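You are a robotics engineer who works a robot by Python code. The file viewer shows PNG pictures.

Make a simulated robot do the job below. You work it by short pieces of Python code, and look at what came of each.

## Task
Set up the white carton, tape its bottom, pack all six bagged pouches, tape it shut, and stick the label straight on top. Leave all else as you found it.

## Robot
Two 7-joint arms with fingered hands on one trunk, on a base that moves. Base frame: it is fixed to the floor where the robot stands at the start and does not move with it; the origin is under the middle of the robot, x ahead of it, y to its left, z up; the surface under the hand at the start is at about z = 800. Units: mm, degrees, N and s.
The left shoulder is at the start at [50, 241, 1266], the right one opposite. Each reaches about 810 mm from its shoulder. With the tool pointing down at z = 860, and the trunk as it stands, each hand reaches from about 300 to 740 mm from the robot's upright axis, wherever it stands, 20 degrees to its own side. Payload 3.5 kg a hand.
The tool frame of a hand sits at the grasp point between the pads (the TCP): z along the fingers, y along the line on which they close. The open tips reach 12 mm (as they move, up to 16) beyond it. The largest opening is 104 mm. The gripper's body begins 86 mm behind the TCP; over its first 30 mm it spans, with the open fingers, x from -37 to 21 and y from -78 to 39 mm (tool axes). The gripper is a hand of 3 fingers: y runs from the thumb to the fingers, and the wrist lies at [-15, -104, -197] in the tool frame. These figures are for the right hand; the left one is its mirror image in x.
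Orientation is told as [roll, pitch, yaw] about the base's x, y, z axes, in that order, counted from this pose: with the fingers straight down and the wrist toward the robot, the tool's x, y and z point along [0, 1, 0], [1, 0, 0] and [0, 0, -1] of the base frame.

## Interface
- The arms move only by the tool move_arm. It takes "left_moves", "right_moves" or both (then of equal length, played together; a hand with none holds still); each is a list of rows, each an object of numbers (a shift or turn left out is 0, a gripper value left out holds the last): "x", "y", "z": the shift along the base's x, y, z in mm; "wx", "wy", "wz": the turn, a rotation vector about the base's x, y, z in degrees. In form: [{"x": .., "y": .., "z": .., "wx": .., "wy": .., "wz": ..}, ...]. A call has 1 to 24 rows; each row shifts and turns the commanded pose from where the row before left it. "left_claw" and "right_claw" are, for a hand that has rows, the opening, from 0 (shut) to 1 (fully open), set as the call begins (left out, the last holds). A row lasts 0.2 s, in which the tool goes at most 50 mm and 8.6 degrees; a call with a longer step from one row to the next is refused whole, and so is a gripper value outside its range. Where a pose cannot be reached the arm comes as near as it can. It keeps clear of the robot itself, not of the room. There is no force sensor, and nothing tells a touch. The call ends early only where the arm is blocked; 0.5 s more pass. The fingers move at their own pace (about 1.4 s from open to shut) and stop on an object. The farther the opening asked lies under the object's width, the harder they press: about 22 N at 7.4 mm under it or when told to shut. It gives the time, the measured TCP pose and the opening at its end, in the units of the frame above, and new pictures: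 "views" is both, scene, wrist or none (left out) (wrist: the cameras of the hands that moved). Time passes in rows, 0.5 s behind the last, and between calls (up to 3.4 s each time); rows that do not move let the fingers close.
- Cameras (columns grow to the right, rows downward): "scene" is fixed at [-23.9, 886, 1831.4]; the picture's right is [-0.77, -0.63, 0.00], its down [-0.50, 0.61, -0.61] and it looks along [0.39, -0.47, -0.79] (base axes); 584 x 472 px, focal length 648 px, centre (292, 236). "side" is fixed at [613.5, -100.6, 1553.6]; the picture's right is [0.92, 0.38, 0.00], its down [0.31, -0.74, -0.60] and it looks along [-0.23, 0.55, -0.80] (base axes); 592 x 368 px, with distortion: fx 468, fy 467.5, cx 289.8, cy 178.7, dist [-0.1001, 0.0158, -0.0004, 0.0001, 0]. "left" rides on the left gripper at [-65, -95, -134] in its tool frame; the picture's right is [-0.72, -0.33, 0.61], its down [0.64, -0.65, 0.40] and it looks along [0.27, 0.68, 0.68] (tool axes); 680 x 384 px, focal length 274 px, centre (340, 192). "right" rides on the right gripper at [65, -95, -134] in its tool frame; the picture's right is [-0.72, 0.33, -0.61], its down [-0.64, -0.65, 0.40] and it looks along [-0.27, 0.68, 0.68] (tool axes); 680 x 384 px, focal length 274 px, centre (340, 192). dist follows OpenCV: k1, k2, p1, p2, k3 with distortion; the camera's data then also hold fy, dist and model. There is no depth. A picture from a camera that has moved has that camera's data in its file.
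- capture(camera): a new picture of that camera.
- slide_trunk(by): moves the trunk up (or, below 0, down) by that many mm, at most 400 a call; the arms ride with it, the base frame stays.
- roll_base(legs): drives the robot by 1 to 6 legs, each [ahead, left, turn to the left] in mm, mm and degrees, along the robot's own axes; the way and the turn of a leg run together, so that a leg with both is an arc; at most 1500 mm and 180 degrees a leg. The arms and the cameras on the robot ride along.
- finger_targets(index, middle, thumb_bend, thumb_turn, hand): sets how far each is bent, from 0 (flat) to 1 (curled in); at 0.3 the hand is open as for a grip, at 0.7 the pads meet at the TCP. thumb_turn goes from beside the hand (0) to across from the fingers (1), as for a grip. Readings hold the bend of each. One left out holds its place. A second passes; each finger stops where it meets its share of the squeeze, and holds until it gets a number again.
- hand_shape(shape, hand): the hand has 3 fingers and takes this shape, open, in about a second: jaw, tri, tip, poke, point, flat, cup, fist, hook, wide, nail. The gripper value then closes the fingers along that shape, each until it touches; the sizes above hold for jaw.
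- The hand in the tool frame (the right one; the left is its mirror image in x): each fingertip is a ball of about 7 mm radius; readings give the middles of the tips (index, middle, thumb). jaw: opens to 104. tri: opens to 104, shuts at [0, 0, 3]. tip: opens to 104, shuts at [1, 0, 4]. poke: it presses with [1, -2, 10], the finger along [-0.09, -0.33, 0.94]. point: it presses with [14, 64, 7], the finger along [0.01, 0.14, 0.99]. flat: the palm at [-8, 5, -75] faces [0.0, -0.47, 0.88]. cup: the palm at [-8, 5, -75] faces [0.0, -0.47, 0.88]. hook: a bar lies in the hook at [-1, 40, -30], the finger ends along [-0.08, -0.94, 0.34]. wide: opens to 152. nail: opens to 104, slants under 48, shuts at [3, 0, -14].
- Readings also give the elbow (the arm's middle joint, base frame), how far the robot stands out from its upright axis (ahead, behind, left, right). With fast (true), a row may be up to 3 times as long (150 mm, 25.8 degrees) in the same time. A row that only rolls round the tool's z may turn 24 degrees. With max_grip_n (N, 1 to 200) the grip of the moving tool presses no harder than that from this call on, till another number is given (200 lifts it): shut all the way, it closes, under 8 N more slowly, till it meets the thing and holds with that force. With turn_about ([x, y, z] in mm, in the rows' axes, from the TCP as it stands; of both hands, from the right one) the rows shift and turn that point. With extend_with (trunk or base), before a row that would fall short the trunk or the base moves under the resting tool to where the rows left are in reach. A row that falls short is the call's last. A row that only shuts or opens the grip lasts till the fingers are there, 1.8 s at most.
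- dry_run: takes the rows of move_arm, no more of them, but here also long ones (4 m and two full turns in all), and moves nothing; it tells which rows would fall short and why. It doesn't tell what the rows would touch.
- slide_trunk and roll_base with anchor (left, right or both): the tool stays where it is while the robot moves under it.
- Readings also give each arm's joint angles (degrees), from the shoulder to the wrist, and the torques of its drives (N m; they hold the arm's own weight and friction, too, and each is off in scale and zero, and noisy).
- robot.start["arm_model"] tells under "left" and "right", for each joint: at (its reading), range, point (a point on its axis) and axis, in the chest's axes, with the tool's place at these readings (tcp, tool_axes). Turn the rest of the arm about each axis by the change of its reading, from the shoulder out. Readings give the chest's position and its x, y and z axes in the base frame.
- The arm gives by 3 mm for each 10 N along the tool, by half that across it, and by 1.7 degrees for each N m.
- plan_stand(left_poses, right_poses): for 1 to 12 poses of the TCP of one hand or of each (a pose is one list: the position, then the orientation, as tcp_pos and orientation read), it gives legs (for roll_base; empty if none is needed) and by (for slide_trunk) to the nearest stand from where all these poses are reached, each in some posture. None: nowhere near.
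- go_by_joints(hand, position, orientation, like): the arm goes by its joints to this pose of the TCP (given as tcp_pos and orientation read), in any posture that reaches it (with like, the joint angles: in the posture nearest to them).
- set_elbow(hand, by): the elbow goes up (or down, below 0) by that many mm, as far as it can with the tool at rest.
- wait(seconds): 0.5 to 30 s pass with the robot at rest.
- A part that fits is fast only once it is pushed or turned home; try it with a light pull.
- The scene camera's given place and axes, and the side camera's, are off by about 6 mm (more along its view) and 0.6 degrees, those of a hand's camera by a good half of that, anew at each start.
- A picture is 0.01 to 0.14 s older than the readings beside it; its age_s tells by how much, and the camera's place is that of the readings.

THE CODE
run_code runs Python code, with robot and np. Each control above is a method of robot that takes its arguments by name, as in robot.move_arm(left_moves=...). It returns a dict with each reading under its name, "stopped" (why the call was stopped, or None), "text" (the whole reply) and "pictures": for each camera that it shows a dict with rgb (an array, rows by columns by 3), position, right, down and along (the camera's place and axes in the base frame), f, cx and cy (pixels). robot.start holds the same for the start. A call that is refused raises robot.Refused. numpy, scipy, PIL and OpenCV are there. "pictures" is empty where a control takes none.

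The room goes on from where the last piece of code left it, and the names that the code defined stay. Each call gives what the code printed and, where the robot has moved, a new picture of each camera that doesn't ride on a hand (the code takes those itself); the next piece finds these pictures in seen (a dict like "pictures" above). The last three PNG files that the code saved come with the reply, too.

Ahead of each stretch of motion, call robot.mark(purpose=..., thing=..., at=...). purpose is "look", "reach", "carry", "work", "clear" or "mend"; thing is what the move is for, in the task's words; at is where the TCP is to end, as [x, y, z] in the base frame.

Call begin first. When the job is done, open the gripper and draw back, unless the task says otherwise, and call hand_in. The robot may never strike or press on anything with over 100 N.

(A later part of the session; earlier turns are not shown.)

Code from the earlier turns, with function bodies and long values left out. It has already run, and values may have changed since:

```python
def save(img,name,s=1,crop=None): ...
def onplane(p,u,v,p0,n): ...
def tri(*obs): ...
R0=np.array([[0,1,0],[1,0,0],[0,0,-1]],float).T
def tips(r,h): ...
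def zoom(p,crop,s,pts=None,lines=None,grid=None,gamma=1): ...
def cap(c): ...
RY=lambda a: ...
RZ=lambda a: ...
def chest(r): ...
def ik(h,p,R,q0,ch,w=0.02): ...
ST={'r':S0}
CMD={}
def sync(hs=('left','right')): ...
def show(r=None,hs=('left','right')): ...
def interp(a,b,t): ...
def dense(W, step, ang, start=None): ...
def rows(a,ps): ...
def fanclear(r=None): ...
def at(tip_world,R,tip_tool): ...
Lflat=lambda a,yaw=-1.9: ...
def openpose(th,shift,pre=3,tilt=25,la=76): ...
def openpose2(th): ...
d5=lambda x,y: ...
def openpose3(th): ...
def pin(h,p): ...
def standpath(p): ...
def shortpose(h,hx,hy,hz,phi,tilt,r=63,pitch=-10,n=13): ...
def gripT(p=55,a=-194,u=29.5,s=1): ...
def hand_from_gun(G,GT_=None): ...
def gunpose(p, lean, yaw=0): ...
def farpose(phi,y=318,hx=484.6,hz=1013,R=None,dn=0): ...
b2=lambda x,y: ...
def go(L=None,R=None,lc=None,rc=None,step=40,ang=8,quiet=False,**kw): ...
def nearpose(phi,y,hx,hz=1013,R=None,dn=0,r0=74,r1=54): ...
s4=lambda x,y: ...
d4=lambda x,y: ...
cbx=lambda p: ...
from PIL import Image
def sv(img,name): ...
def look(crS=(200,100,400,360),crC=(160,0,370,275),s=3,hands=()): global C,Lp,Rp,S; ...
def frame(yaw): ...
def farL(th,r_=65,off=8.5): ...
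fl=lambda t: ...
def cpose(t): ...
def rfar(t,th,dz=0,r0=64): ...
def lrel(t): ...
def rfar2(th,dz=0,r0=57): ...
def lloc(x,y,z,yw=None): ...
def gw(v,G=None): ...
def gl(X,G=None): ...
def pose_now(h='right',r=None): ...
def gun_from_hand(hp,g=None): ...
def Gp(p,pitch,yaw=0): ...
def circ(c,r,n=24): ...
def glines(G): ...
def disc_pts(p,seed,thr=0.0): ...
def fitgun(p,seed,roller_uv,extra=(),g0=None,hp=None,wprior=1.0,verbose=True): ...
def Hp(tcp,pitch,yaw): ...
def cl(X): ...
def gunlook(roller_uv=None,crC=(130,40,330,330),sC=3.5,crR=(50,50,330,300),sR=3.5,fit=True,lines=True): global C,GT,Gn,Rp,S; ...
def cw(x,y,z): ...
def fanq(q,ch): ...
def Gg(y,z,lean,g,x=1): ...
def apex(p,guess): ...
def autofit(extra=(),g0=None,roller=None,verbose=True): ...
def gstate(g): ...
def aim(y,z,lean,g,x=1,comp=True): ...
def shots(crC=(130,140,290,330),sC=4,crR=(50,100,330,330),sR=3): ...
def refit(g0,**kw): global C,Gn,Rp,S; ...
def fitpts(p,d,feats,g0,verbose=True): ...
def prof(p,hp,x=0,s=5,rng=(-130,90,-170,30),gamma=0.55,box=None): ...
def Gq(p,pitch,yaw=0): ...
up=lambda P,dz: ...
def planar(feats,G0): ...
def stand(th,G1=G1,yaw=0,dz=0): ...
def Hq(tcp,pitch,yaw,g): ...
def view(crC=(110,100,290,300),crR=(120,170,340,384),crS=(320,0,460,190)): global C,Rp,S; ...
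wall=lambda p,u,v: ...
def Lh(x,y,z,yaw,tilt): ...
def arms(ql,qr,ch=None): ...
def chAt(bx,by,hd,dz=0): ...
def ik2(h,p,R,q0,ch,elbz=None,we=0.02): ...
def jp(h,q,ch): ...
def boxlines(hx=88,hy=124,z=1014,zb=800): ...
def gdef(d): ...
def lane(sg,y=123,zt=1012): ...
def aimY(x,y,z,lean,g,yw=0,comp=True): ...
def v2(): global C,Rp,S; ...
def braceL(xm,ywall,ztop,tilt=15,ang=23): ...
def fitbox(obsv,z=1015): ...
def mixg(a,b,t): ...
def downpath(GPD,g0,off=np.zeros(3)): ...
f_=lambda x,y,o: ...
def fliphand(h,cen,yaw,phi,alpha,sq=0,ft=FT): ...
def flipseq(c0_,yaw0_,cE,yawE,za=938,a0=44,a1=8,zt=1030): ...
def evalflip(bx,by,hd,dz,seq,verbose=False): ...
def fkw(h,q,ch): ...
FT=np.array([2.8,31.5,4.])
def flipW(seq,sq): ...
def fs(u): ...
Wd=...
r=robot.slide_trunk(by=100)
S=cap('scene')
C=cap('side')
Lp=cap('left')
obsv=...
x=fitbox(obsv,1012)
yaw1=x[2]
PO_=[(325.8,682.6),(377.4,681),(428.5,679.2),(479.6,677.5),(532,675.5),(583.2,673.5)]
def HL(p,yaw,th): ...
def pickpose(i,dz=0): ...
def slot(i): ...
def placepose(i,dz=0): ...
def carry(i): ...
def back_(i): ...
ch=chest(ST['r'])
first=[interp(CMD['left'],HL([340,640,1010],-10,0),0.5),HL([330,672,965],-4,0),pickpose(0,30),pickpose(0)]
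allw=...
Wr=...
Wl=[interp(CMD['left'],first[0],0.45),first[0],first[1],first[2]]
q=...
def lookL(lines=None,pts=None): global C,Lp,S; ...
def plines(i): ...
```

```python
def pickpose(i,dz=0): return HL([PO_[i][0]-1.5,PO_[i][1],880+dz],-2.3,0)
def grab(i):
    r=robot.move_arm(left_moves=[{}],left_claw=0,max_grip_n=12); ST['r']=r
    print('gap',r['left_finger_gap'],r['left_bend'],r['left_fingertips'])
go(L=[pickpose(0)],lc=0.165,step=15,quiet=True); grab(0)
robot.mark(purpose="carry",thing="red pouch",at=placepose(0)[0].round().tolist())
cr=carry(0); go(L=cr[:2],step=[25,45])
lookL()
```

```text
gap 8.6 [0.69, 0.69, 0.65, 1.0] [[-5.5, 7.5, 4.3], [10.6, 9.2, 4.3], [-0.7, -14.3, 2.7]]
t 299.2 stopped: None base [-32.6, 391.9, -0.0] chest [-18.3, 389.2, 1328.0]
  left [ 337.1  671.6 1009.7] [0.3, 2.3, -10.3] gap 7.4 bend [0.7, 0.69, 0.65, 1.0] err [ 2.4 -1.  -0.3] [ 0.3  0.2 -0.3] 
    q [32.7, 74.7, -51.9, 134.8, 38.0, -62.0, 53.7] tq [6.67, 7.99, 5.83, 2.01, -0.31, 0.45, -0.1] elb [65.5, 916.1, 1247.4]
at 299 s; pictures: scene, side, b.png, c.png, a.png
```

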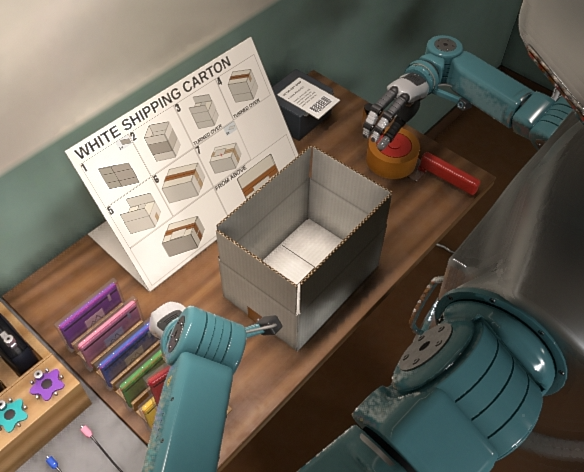

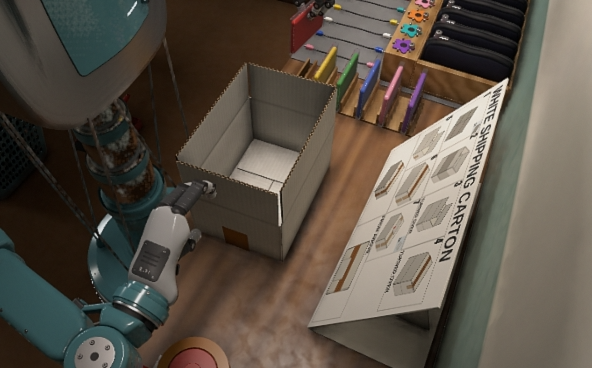

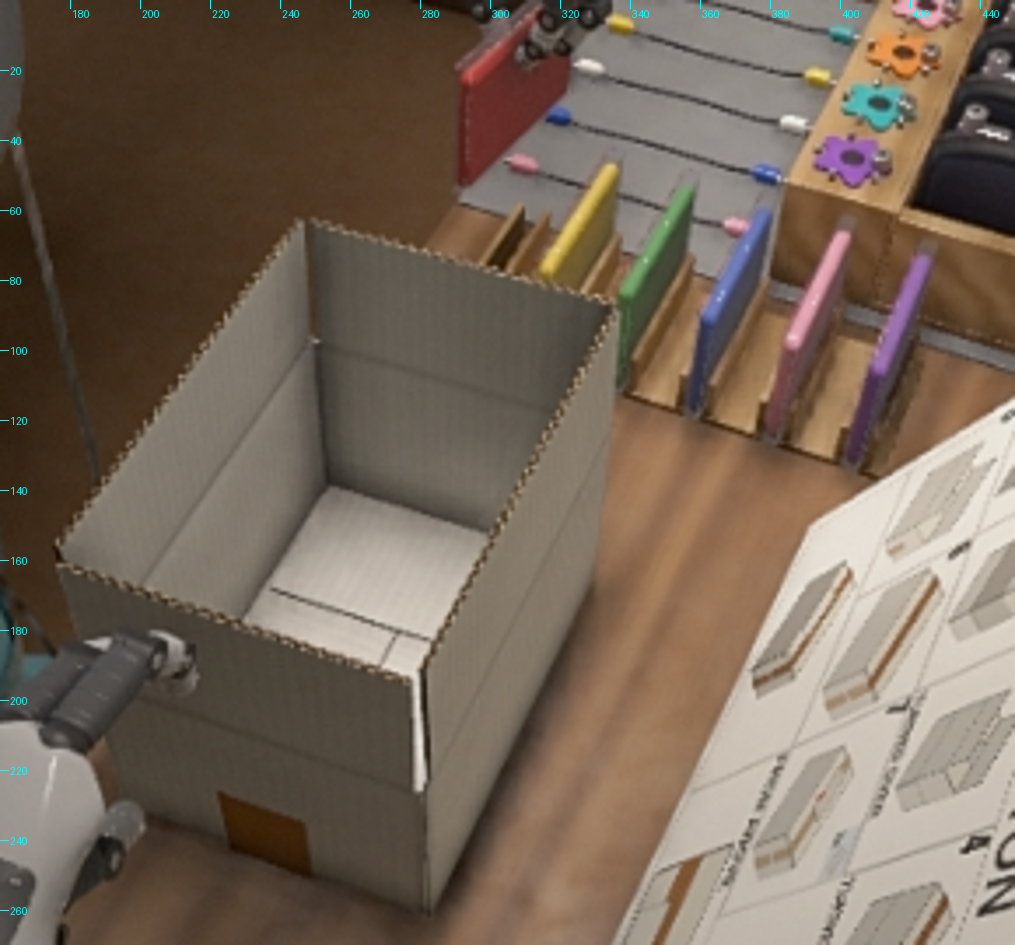

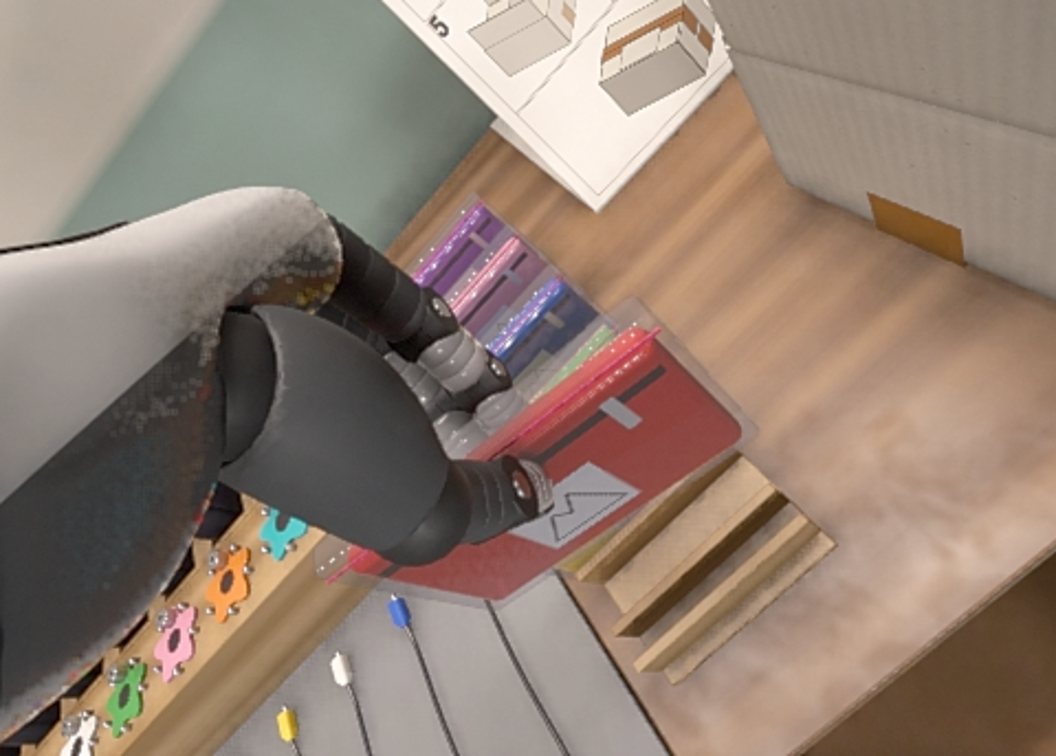

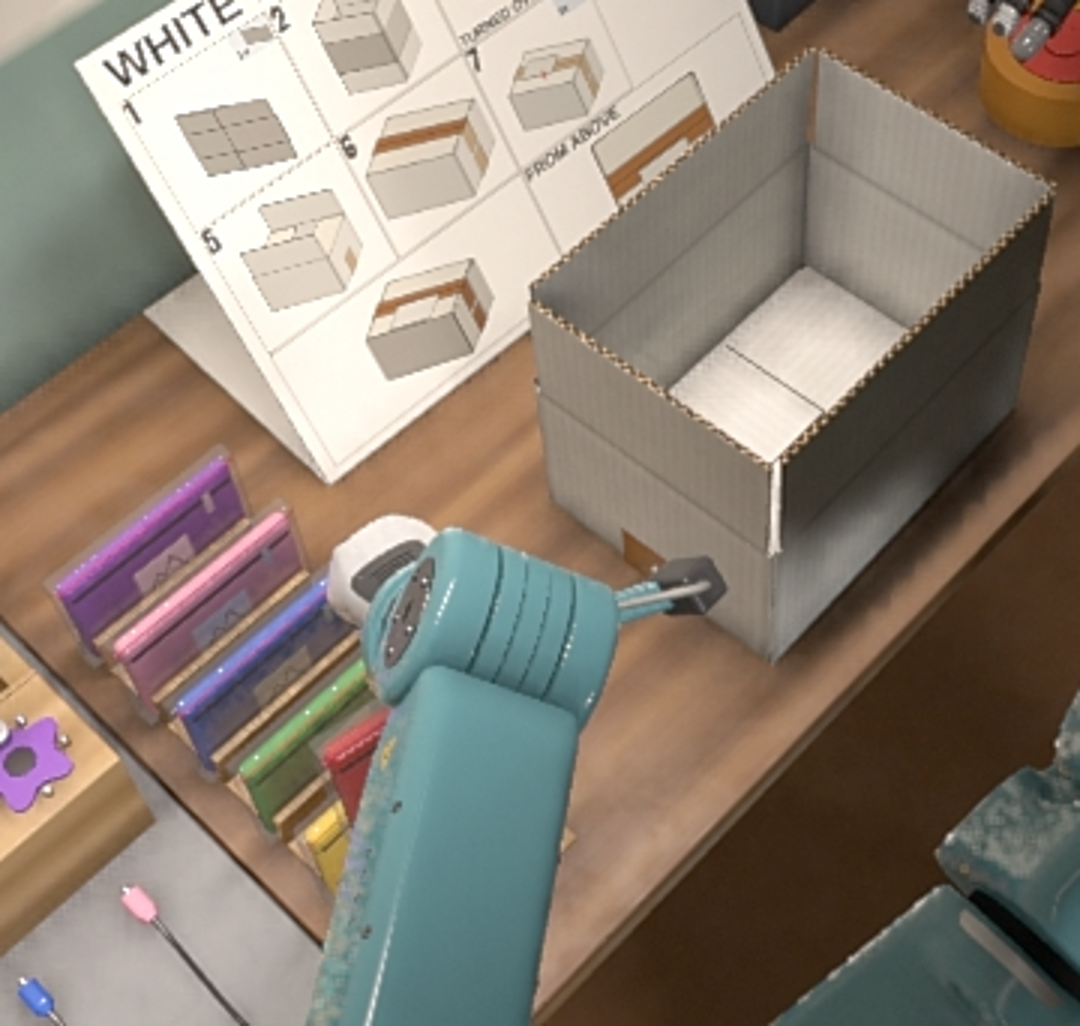

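```python
hp=pose_now('left')
tl=lambda X:((X-hp[0])@hp[1]).round(1)
for u,v in ((757,432),(472,608),(665,322),(322,586),(637,297)):
    print(tl(onplane(Lp,120+u/2.2,40+v/2.2,hp[0]+hp[1]@[0,-8,0],hp[1][:,1])))
X,e=tri((Lp,120+757/2.2,40+432/2.2),(C,160+459/3.5,188/3.5)); print(tl(X),e)
X,e=tri((Lp,120+645/2.2,40+310/2.2),(C,160+461/3.5,66/3.5)); print(tl(X),e)
```

```text
[-58.6  -8.   68.3]
[58.4 -8.  49.9]
[-62.1  -8.  -13.1]
[ 59.6  -8.  -18. ]
[-61.5  -8.  -27.4]
[-57.1  -5.5  70.6] [2. 2.]
[-60.   -4.4 -17.8] [0.6 0.6]
at 299 s; pictures: none, as the robot has not moved
```

```python
def placepose(i,dz=0):
    y,th=slot(i); return HL(cw(0,y,806+11*(i//2)+72*np.cos(np.radians(th))+3*np.sin(np.radians(th))+2+dz),yaw1-90,th)
cr=carry(0); go(L=cr[2:],step=[45,45,45,45,13],ang=8.5)
lookL()
```

```text
t 303.3 stopped: None base [-32.6, 391.9, -0.0] chest [-18.5, 389.2, 1328.4]
  left [373.7 335.9 877.2] [0.0, 22.1, -90.4] gap 7.2 bend [0.7, 0.68, 0.65, 1.0] err [0.3 0.7 1.3] [ 0.1 -0.   0.1] 
    q [57.1, -1.6, -81.5, 62.9, 60.9, -68.4, -28.0] tq [11.93, -2.29, 4.71, 3.28, 0.09, 0.3, -0.04] elb [249.7, 594.1, 1154.7]
at 303 s; pictures: scene, side, b.png, c.png, a.png
```

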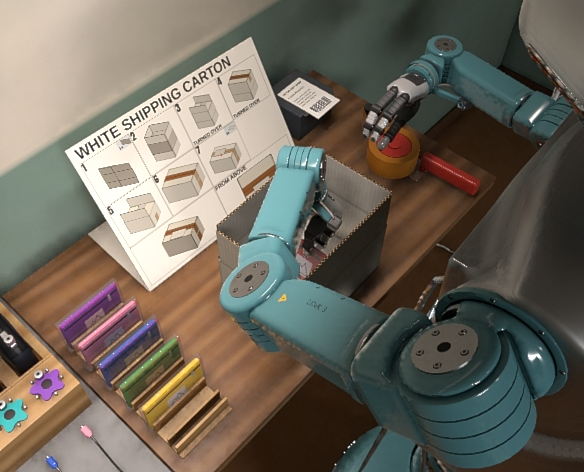

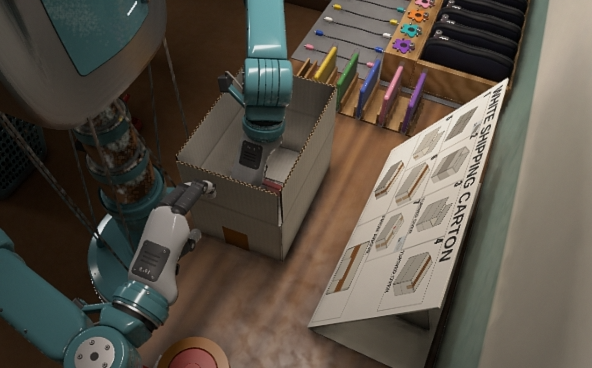

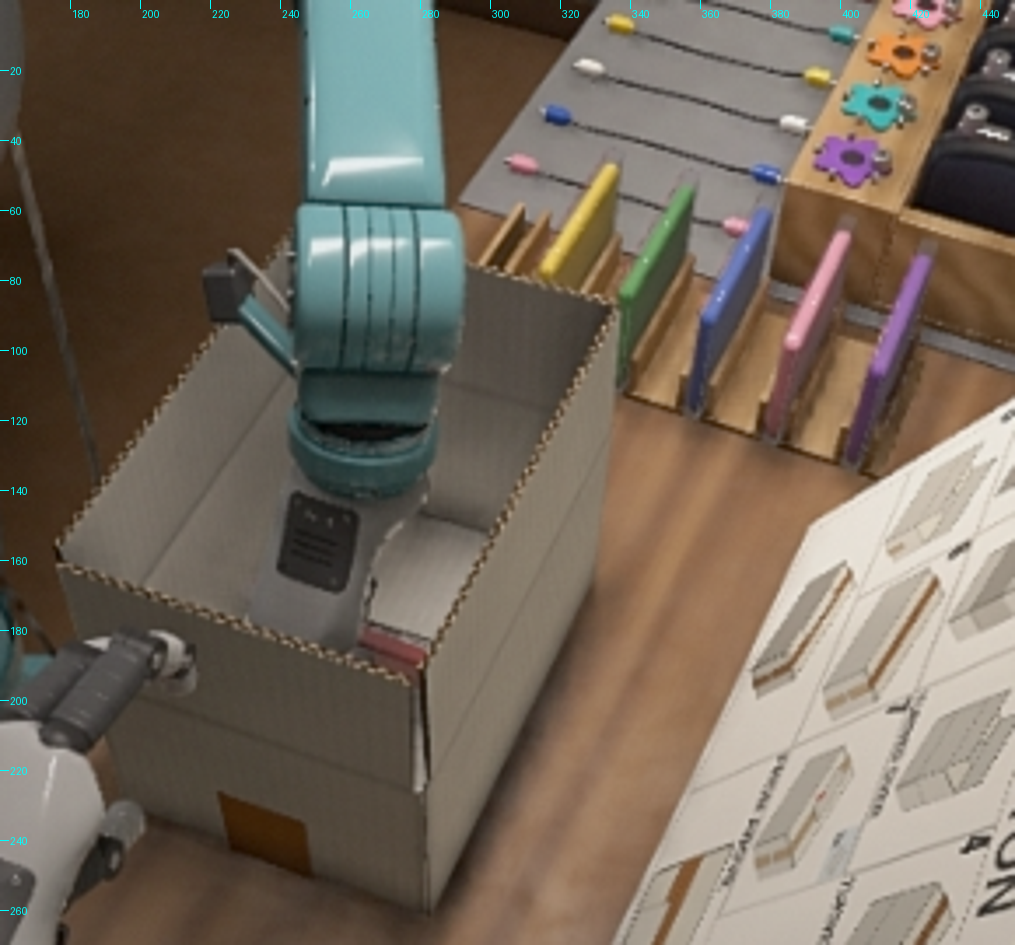

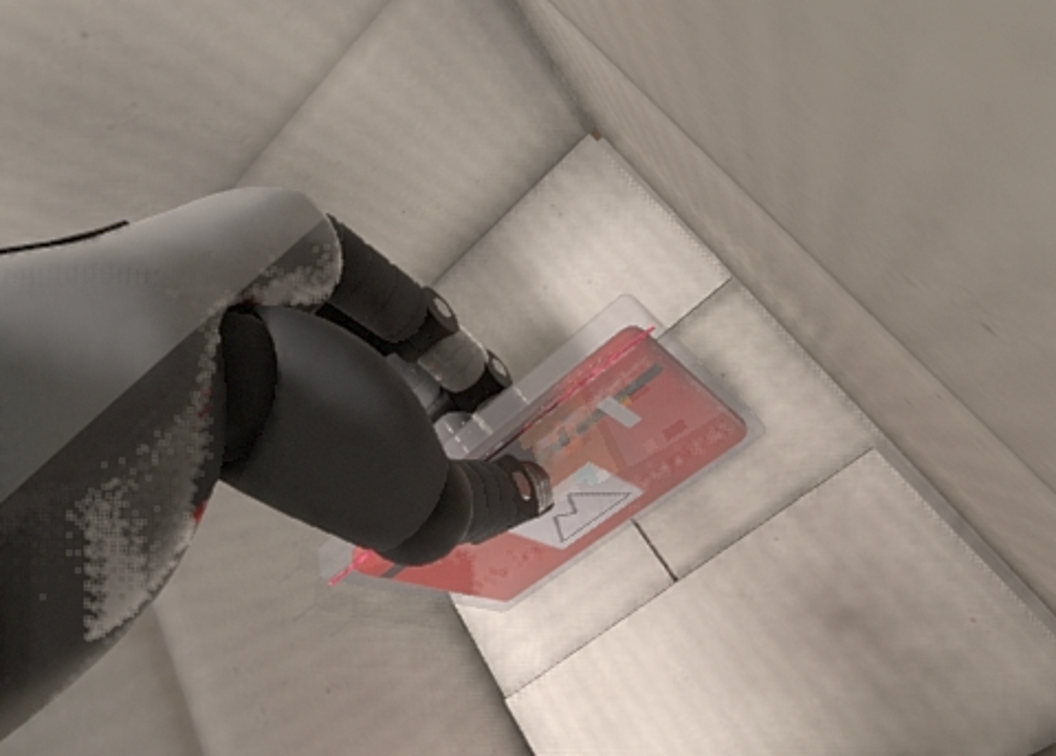

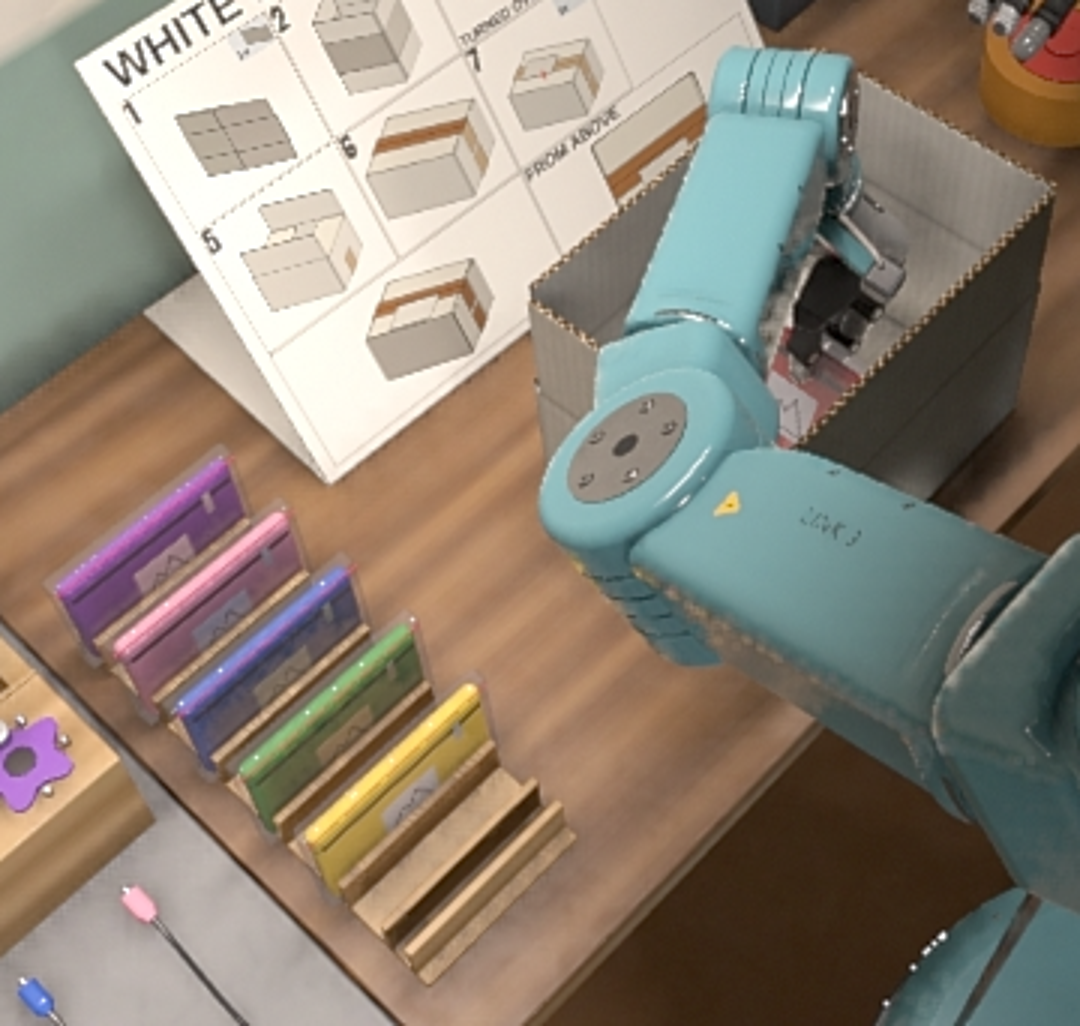

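```python
def release(i,dz=-4):
    robot.mark(purpose="clear",thing="pouch",at=back_(min(i,4))[1][0].round().tolist())
    go(L=[placepose(i,dz)],lc=0.18,step=20,quiet=True)
release(0)
bk=back_(0); go(L=bk[:2],step=[13,45])
lookL()
```

```text
t 305.8 stopped: None base [-32.6, 391.9, -0.0] chest [-16.3, 389.5, 1329.2]
  left [ 371.1  329.4 1028.2] [0.1, 22.1, -90.4] gap 26.6 bend [0.59, 0.59, 0.59, 1.0] err [-2.2  3.9  3.2] [ 0.1 -0.1  0.1] 
    q [73.4, 1.8, -79.6, 79.8, 73.0, -81.2, -15.5] tq [13.71, -1.54, 6.04, 1.61, 0.22, 0.17, -0.1] elb [291.5, 612.0, 1234.1]
at 306 s; pictures: scene, side, b.png, c.png, a.png
```

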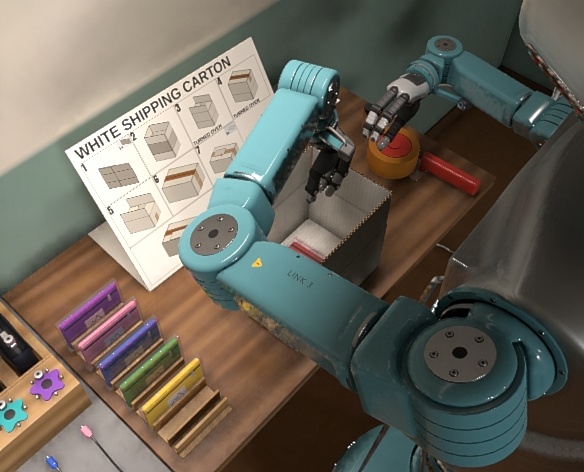

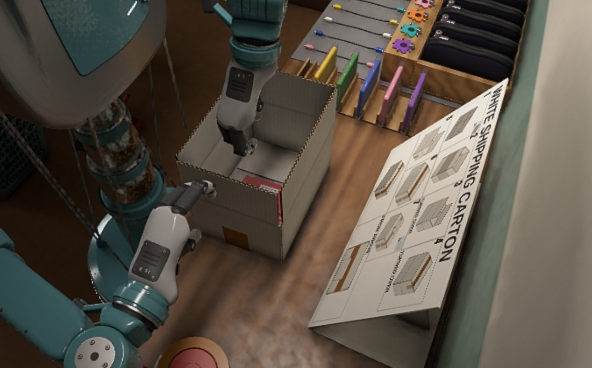

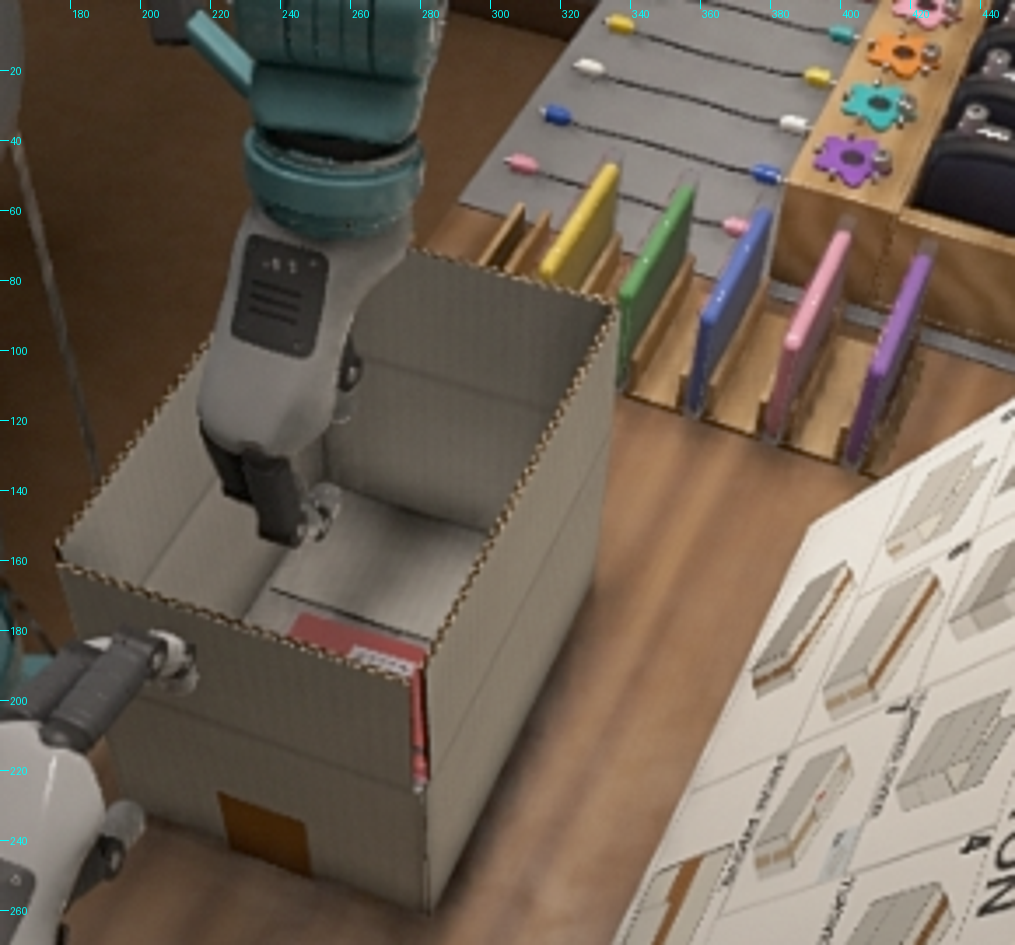

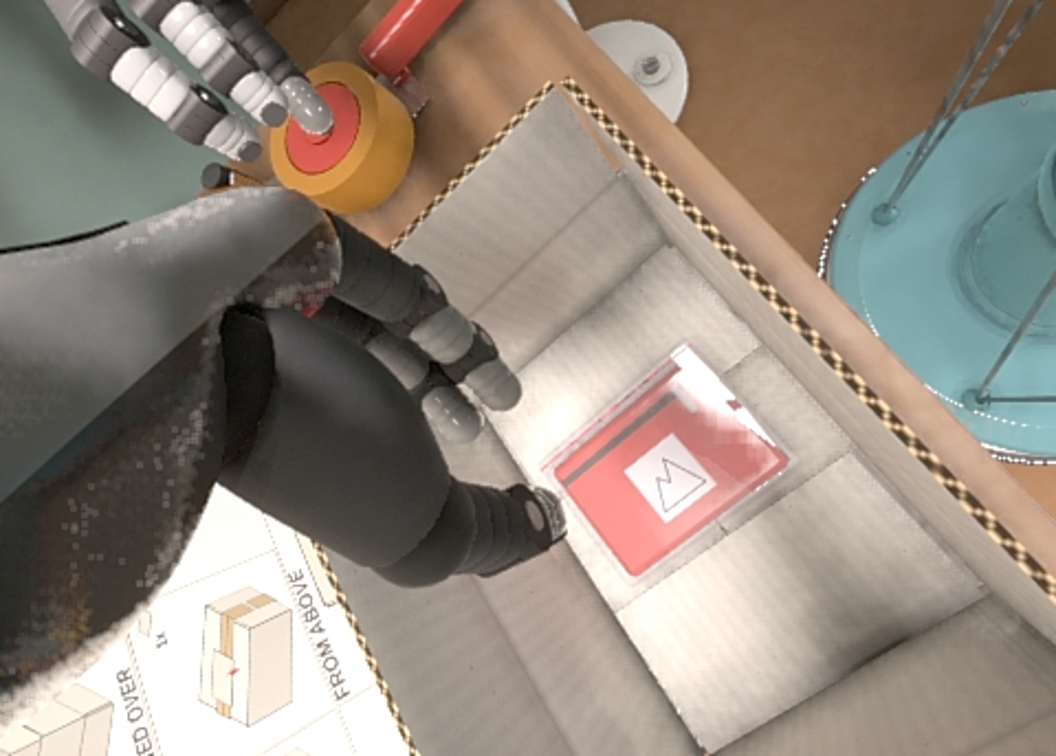

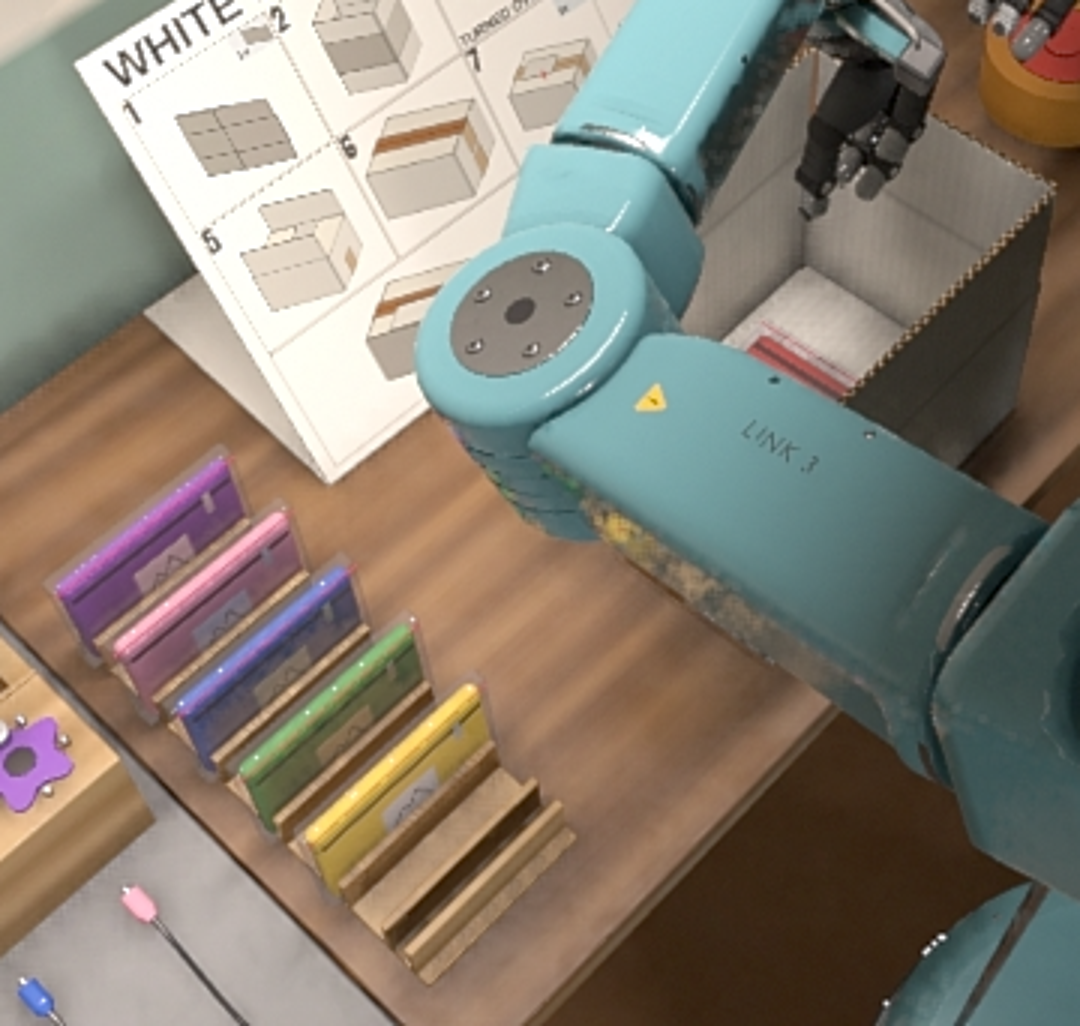

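```python
names=['red','yellow','green','blue','pink','purple']
def fetch(i):
    robot.mark(purpose="reach",thing=names[i]+" pouch",at=pickpose(i)[0].round().tolist())
    if not go(L=back_(i-1)[2:],lc=0.165 if ST['r']['left_finger_gap']>29 else None,step=[48,48,48,40,15],ang=8.5,quiet=True): return False
    print('err',np.array(ST['r']['left_tcp_pos'])-CMD['left'][0])
    grab(i)
    return 5<ST['r']['left_finger_gap']<13
def put(i,dz=0,rel=-2):
    robot.mark(purpose="carry",thing=names[i]+" pouch",at=placepose(i)[0].round().tolist())
    cr=carry(i); cr[-1]=placepose(i,dz)
    if not go(L=cr,step=[25,48,48,48,48,48,13],ang=8.5): return False
    global Lp0
    Lp0=cap('left')
    robot.mark(purpose="clear",thing=names[i]+" pouch",at=(placepose(i)[0]*[1,1,0]+[0,0,1025]).round().tolist())
    go(L=[placepose(i,dz+rel)],lc=0.17,step=20,quiet=True)
    pl=placepose(i,dz); p=pl[0]-pl[1][:,2]*26
    return go(L=[(p,pl[1]),(np.r_[p[:2],1025],pl[1])],step=[13,48],quiet=True)
def lookP():
    lookL(); save(zoom(Lp0,(120,40,600,384),2.2,gamma=0.7),'a.png')
if fetch(1): put(1,-1)
lookP()
```

```text
err [0.2 1.9 2.6]
gap 7.5 [0.69, 0.69, 0.66, 1.0] [[-5.4, 8.7, 4.4], [10.5, 9.2, 4.0], [0.2, -13.0, 3.5]]
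t 315.9 stopped: None base [-32.6, 391.8, -0.0] chest [-17.8, 389.2, 1330.0]
  left [374.4 425.7 872.7] [0.3, 30.3, -90.3] gap 5.9 bend [0.69, 0.68, 0.66, 1.0] err [ 0.2 -1.5  1.8] [ 0.3 -0.3  0.1] 
    q [60.0, 9.7, -87.1, 73.8, 62.0, -72.4, -25.0] tq [11.62, -0.68, 4.59, 2.37, -0.01, 0.04, -0.05] elb [256.8, 654.9, 1167.0]
at 318 s; pictures: scene, side, b.png, c.png, a.png
```

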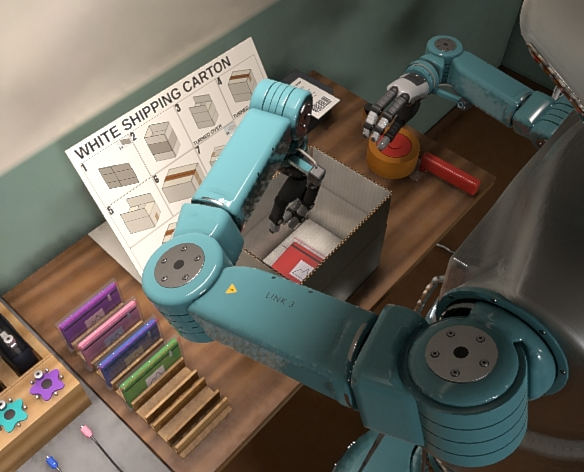

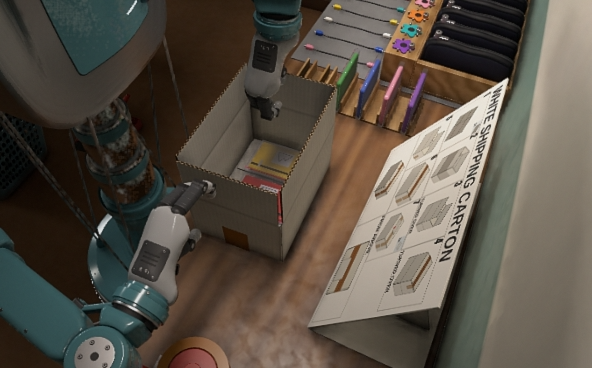

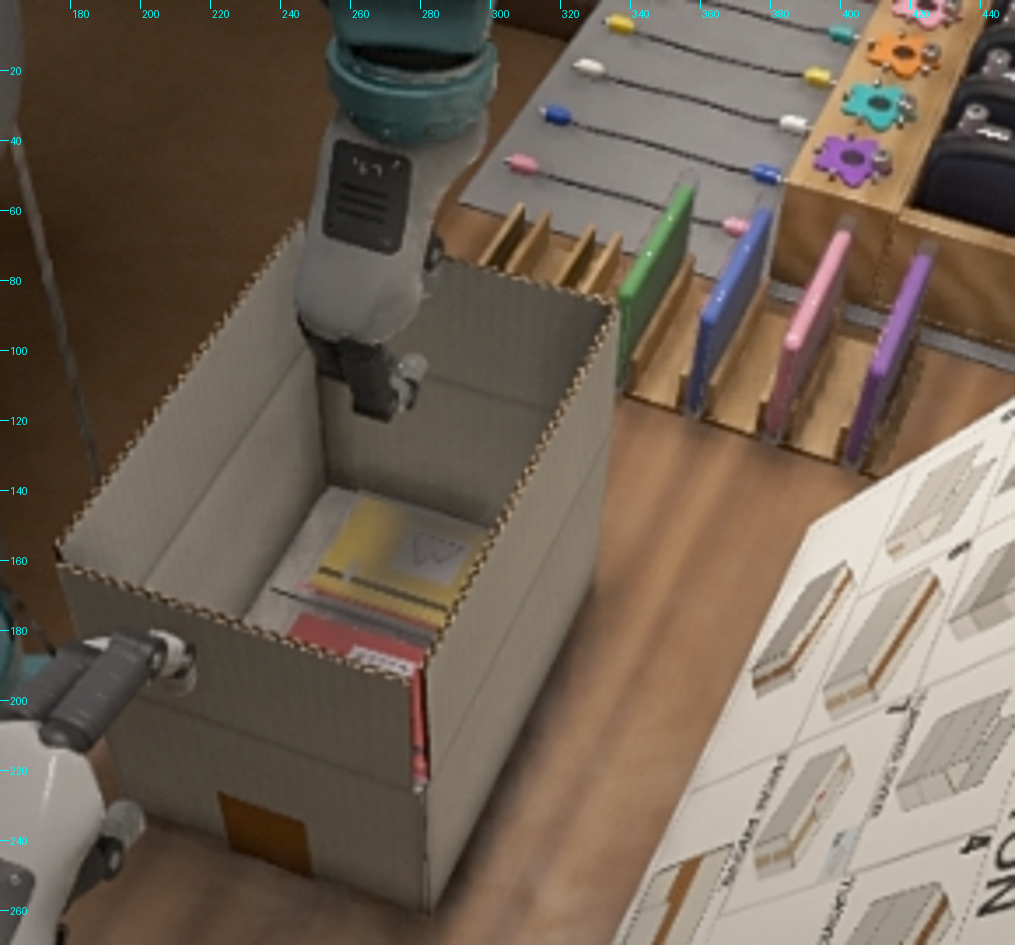

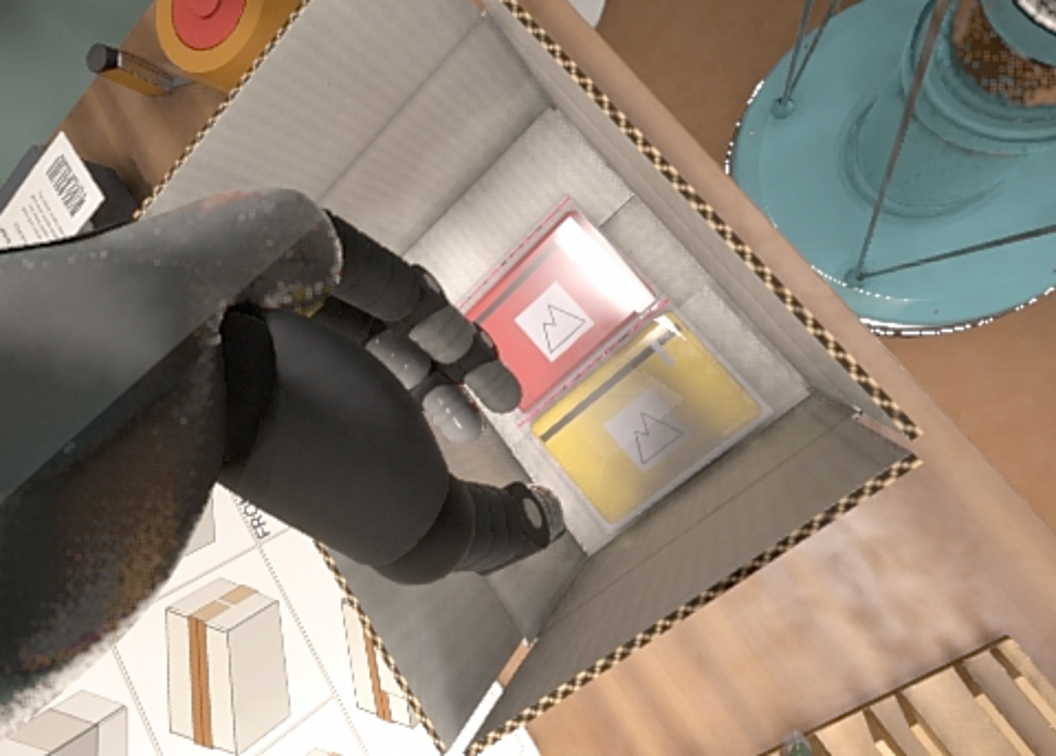

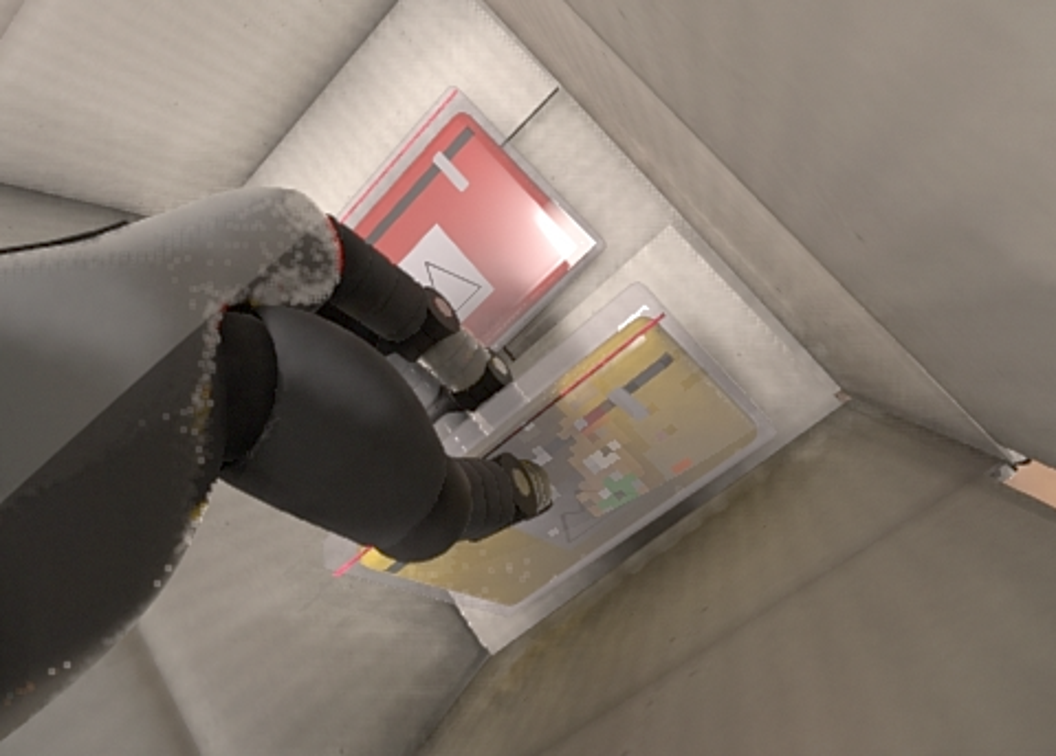

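```python
def slot(i): return ((-26,22) if i==0 else (-31,23) if i%2==0 else (66,30))
if fetch(2): put(2,-3)
lookP()
```

```text
err [ 0.   0.6 -1.2]
gap 8.6 [0.66, 0.66, 0.67, 1.0] [[-6.5, 11.9, 4.2], [10.9, 12.0, 3.5], [0.3, -11.0, 2.7]]
t 328.3 stopped: None base [-32.6, 391.8, -0.0] chest [-18.4, 389.4, 1328.3]
  left [374.7 332.  886.4] [0.2, 23.3, -90.4] gap 8.7 bend [0.68, 0.67, 0.68, 1.0] err [1.3 1.8 3. ] [ 0.3 -0.2  0. ] 
    q [61.1, -2.9, -86.1, 62.1, 65.0, -67.5, -25.6] tq [11.32, -2.19, 4.16, 1.85, -0.01, 0.23, -0.11] elb [258.5, 586.7, 1171.4]
at 331 s; pictures: scene, side, b.png, c.png, a.png
```

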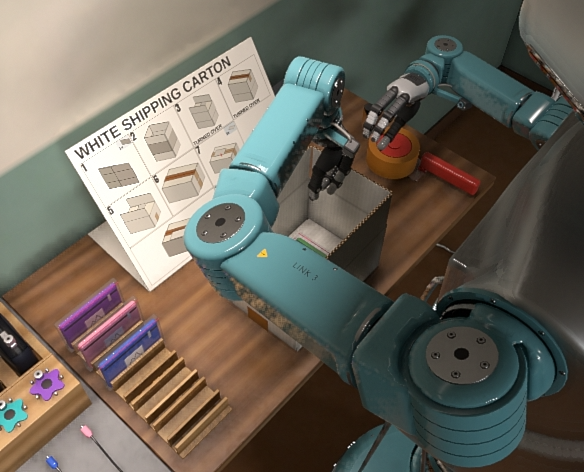

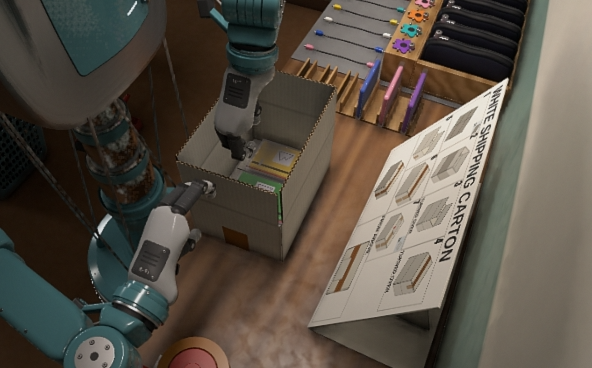

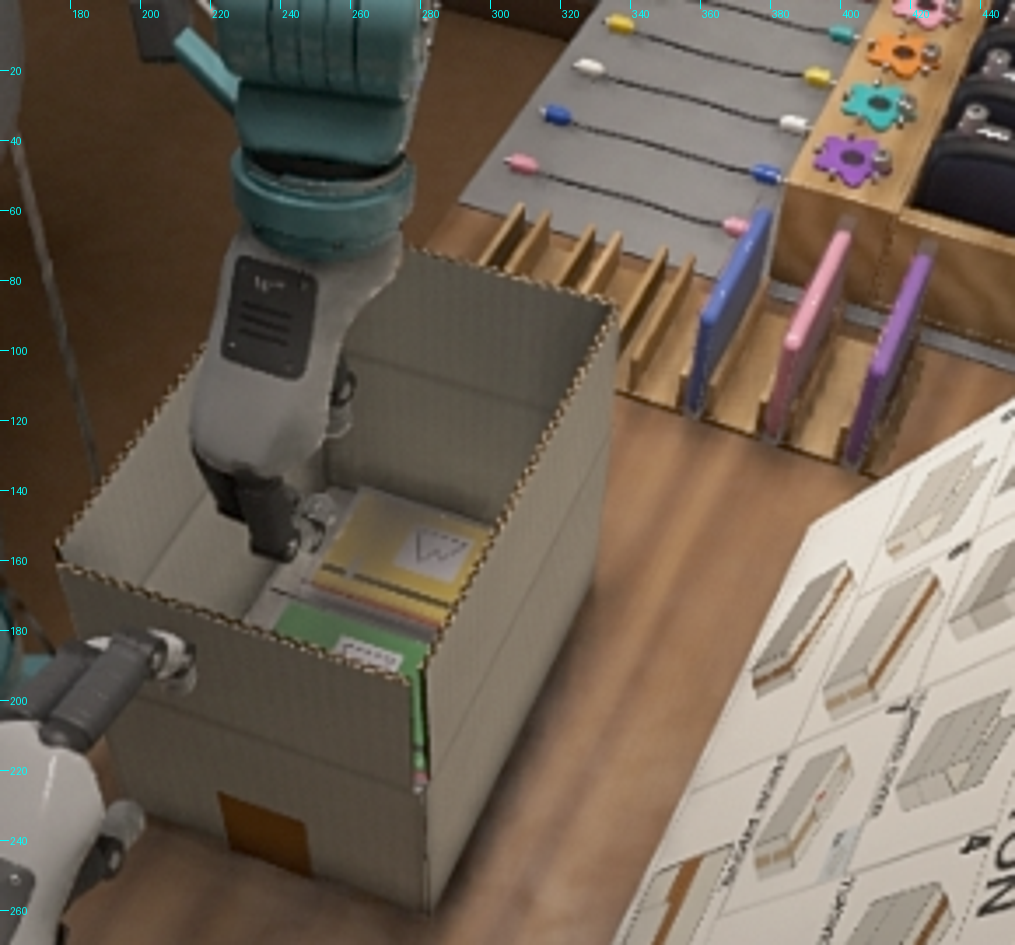

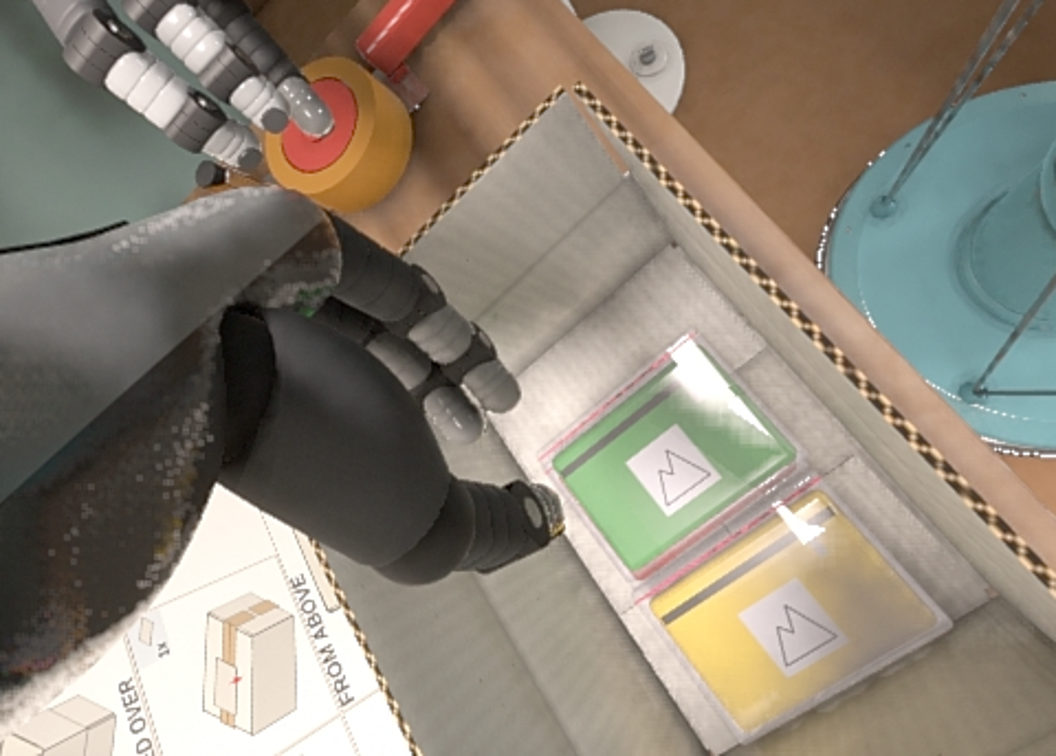

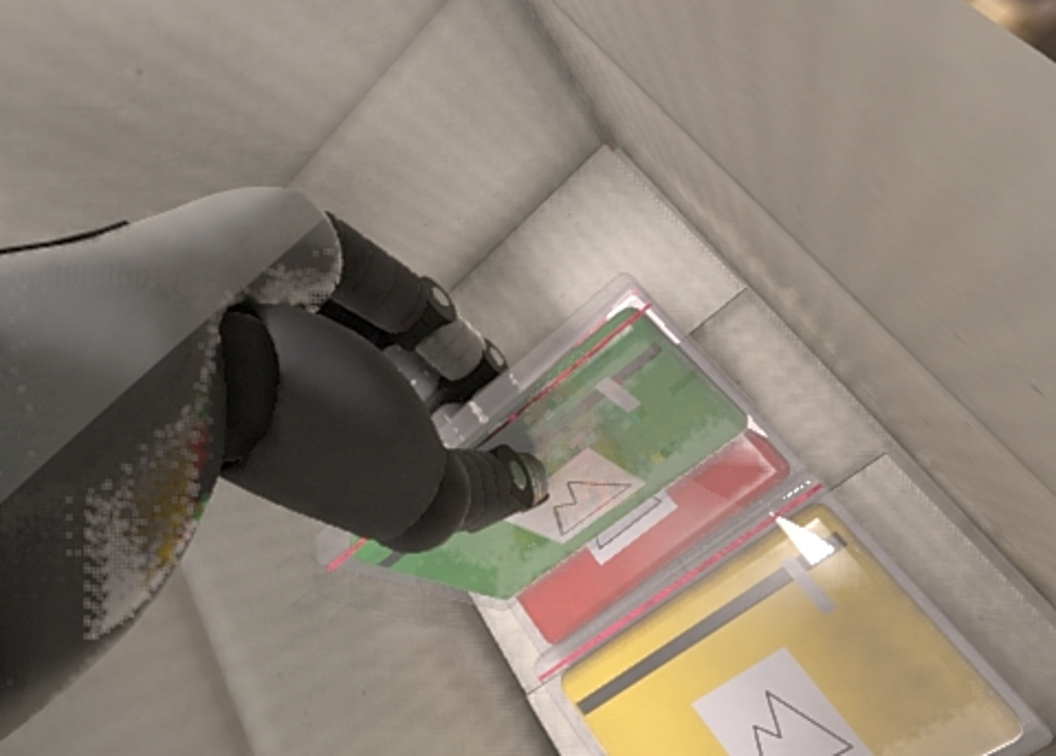

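```python
ok=fetch(3) and put(3,-3)
if ok:
    Lp=cap('left'); save(zoom(Lp,(250,40,600,384),2,gamma=0.7),'d.png')
    ok=fetch(4) and put(4,-4)
lookP(); Image.open('d.png').save('b.png')
```

```text
err [-0.3  0.   0.2]
gap 8.4 [0.67, 0.66, 0.67, 1.0] [[-6.3, 11.3, 3.8], [11.5, 12.5, 4.2], [0.0, -12.8, 2.6]]
t 340.7 stopped: None base [-32.6, 391.9, -0.0] chest [-17.7, 390.7, 1328.1]
  left [373.  426.9 882.5] [-0.2, 30.5, -90.4] gap 9.0 bend [0.67, 0.67, 0.67, 1.0] err [-1.2 -0.3  2.6] [0.5 0.2 0.2] 
    q [63.0, 10.0, -89.9, 74.9, 65.2, -71.9, -23.4] tq [12.11, -0.7, 4.78, 1.72, 0.04, 0.17, -0.11] elb [261.6, 656.2, 1177.5]
err [-0.5  0.2  0.8]
gap 6.1 [0.67, 0.67, 0.68, 1.0] [[-5.4, 11.0, 4.1], [11.0, 11.3, 4.2], [-0.1, -11.6, 3.1]]
t 353.1 stopped: None base [-32.6, 391.8, -0.0] chest [-17.6, 390.7, 1328.0]
  left [374.1 329.1 893.9] [0.2, 23.2, -90.3] gap 7.5 bend [0.68, 0.66, 0.67, 1.0] err [ 0.7 -1.1  0.5] [ 0.2 -0.2  0.1] 
    q [62.9, -2.3, -87.6, 64.0, 66.9, -67.6, -24.2] tq [11.41, -1.66, 4.14, 2.06, 0.04, 0.14, -0.01] elb [264.1, 590.7, 1179.3]
at 356 s; pictures: scene, side, c.png, a.png, b.png
```

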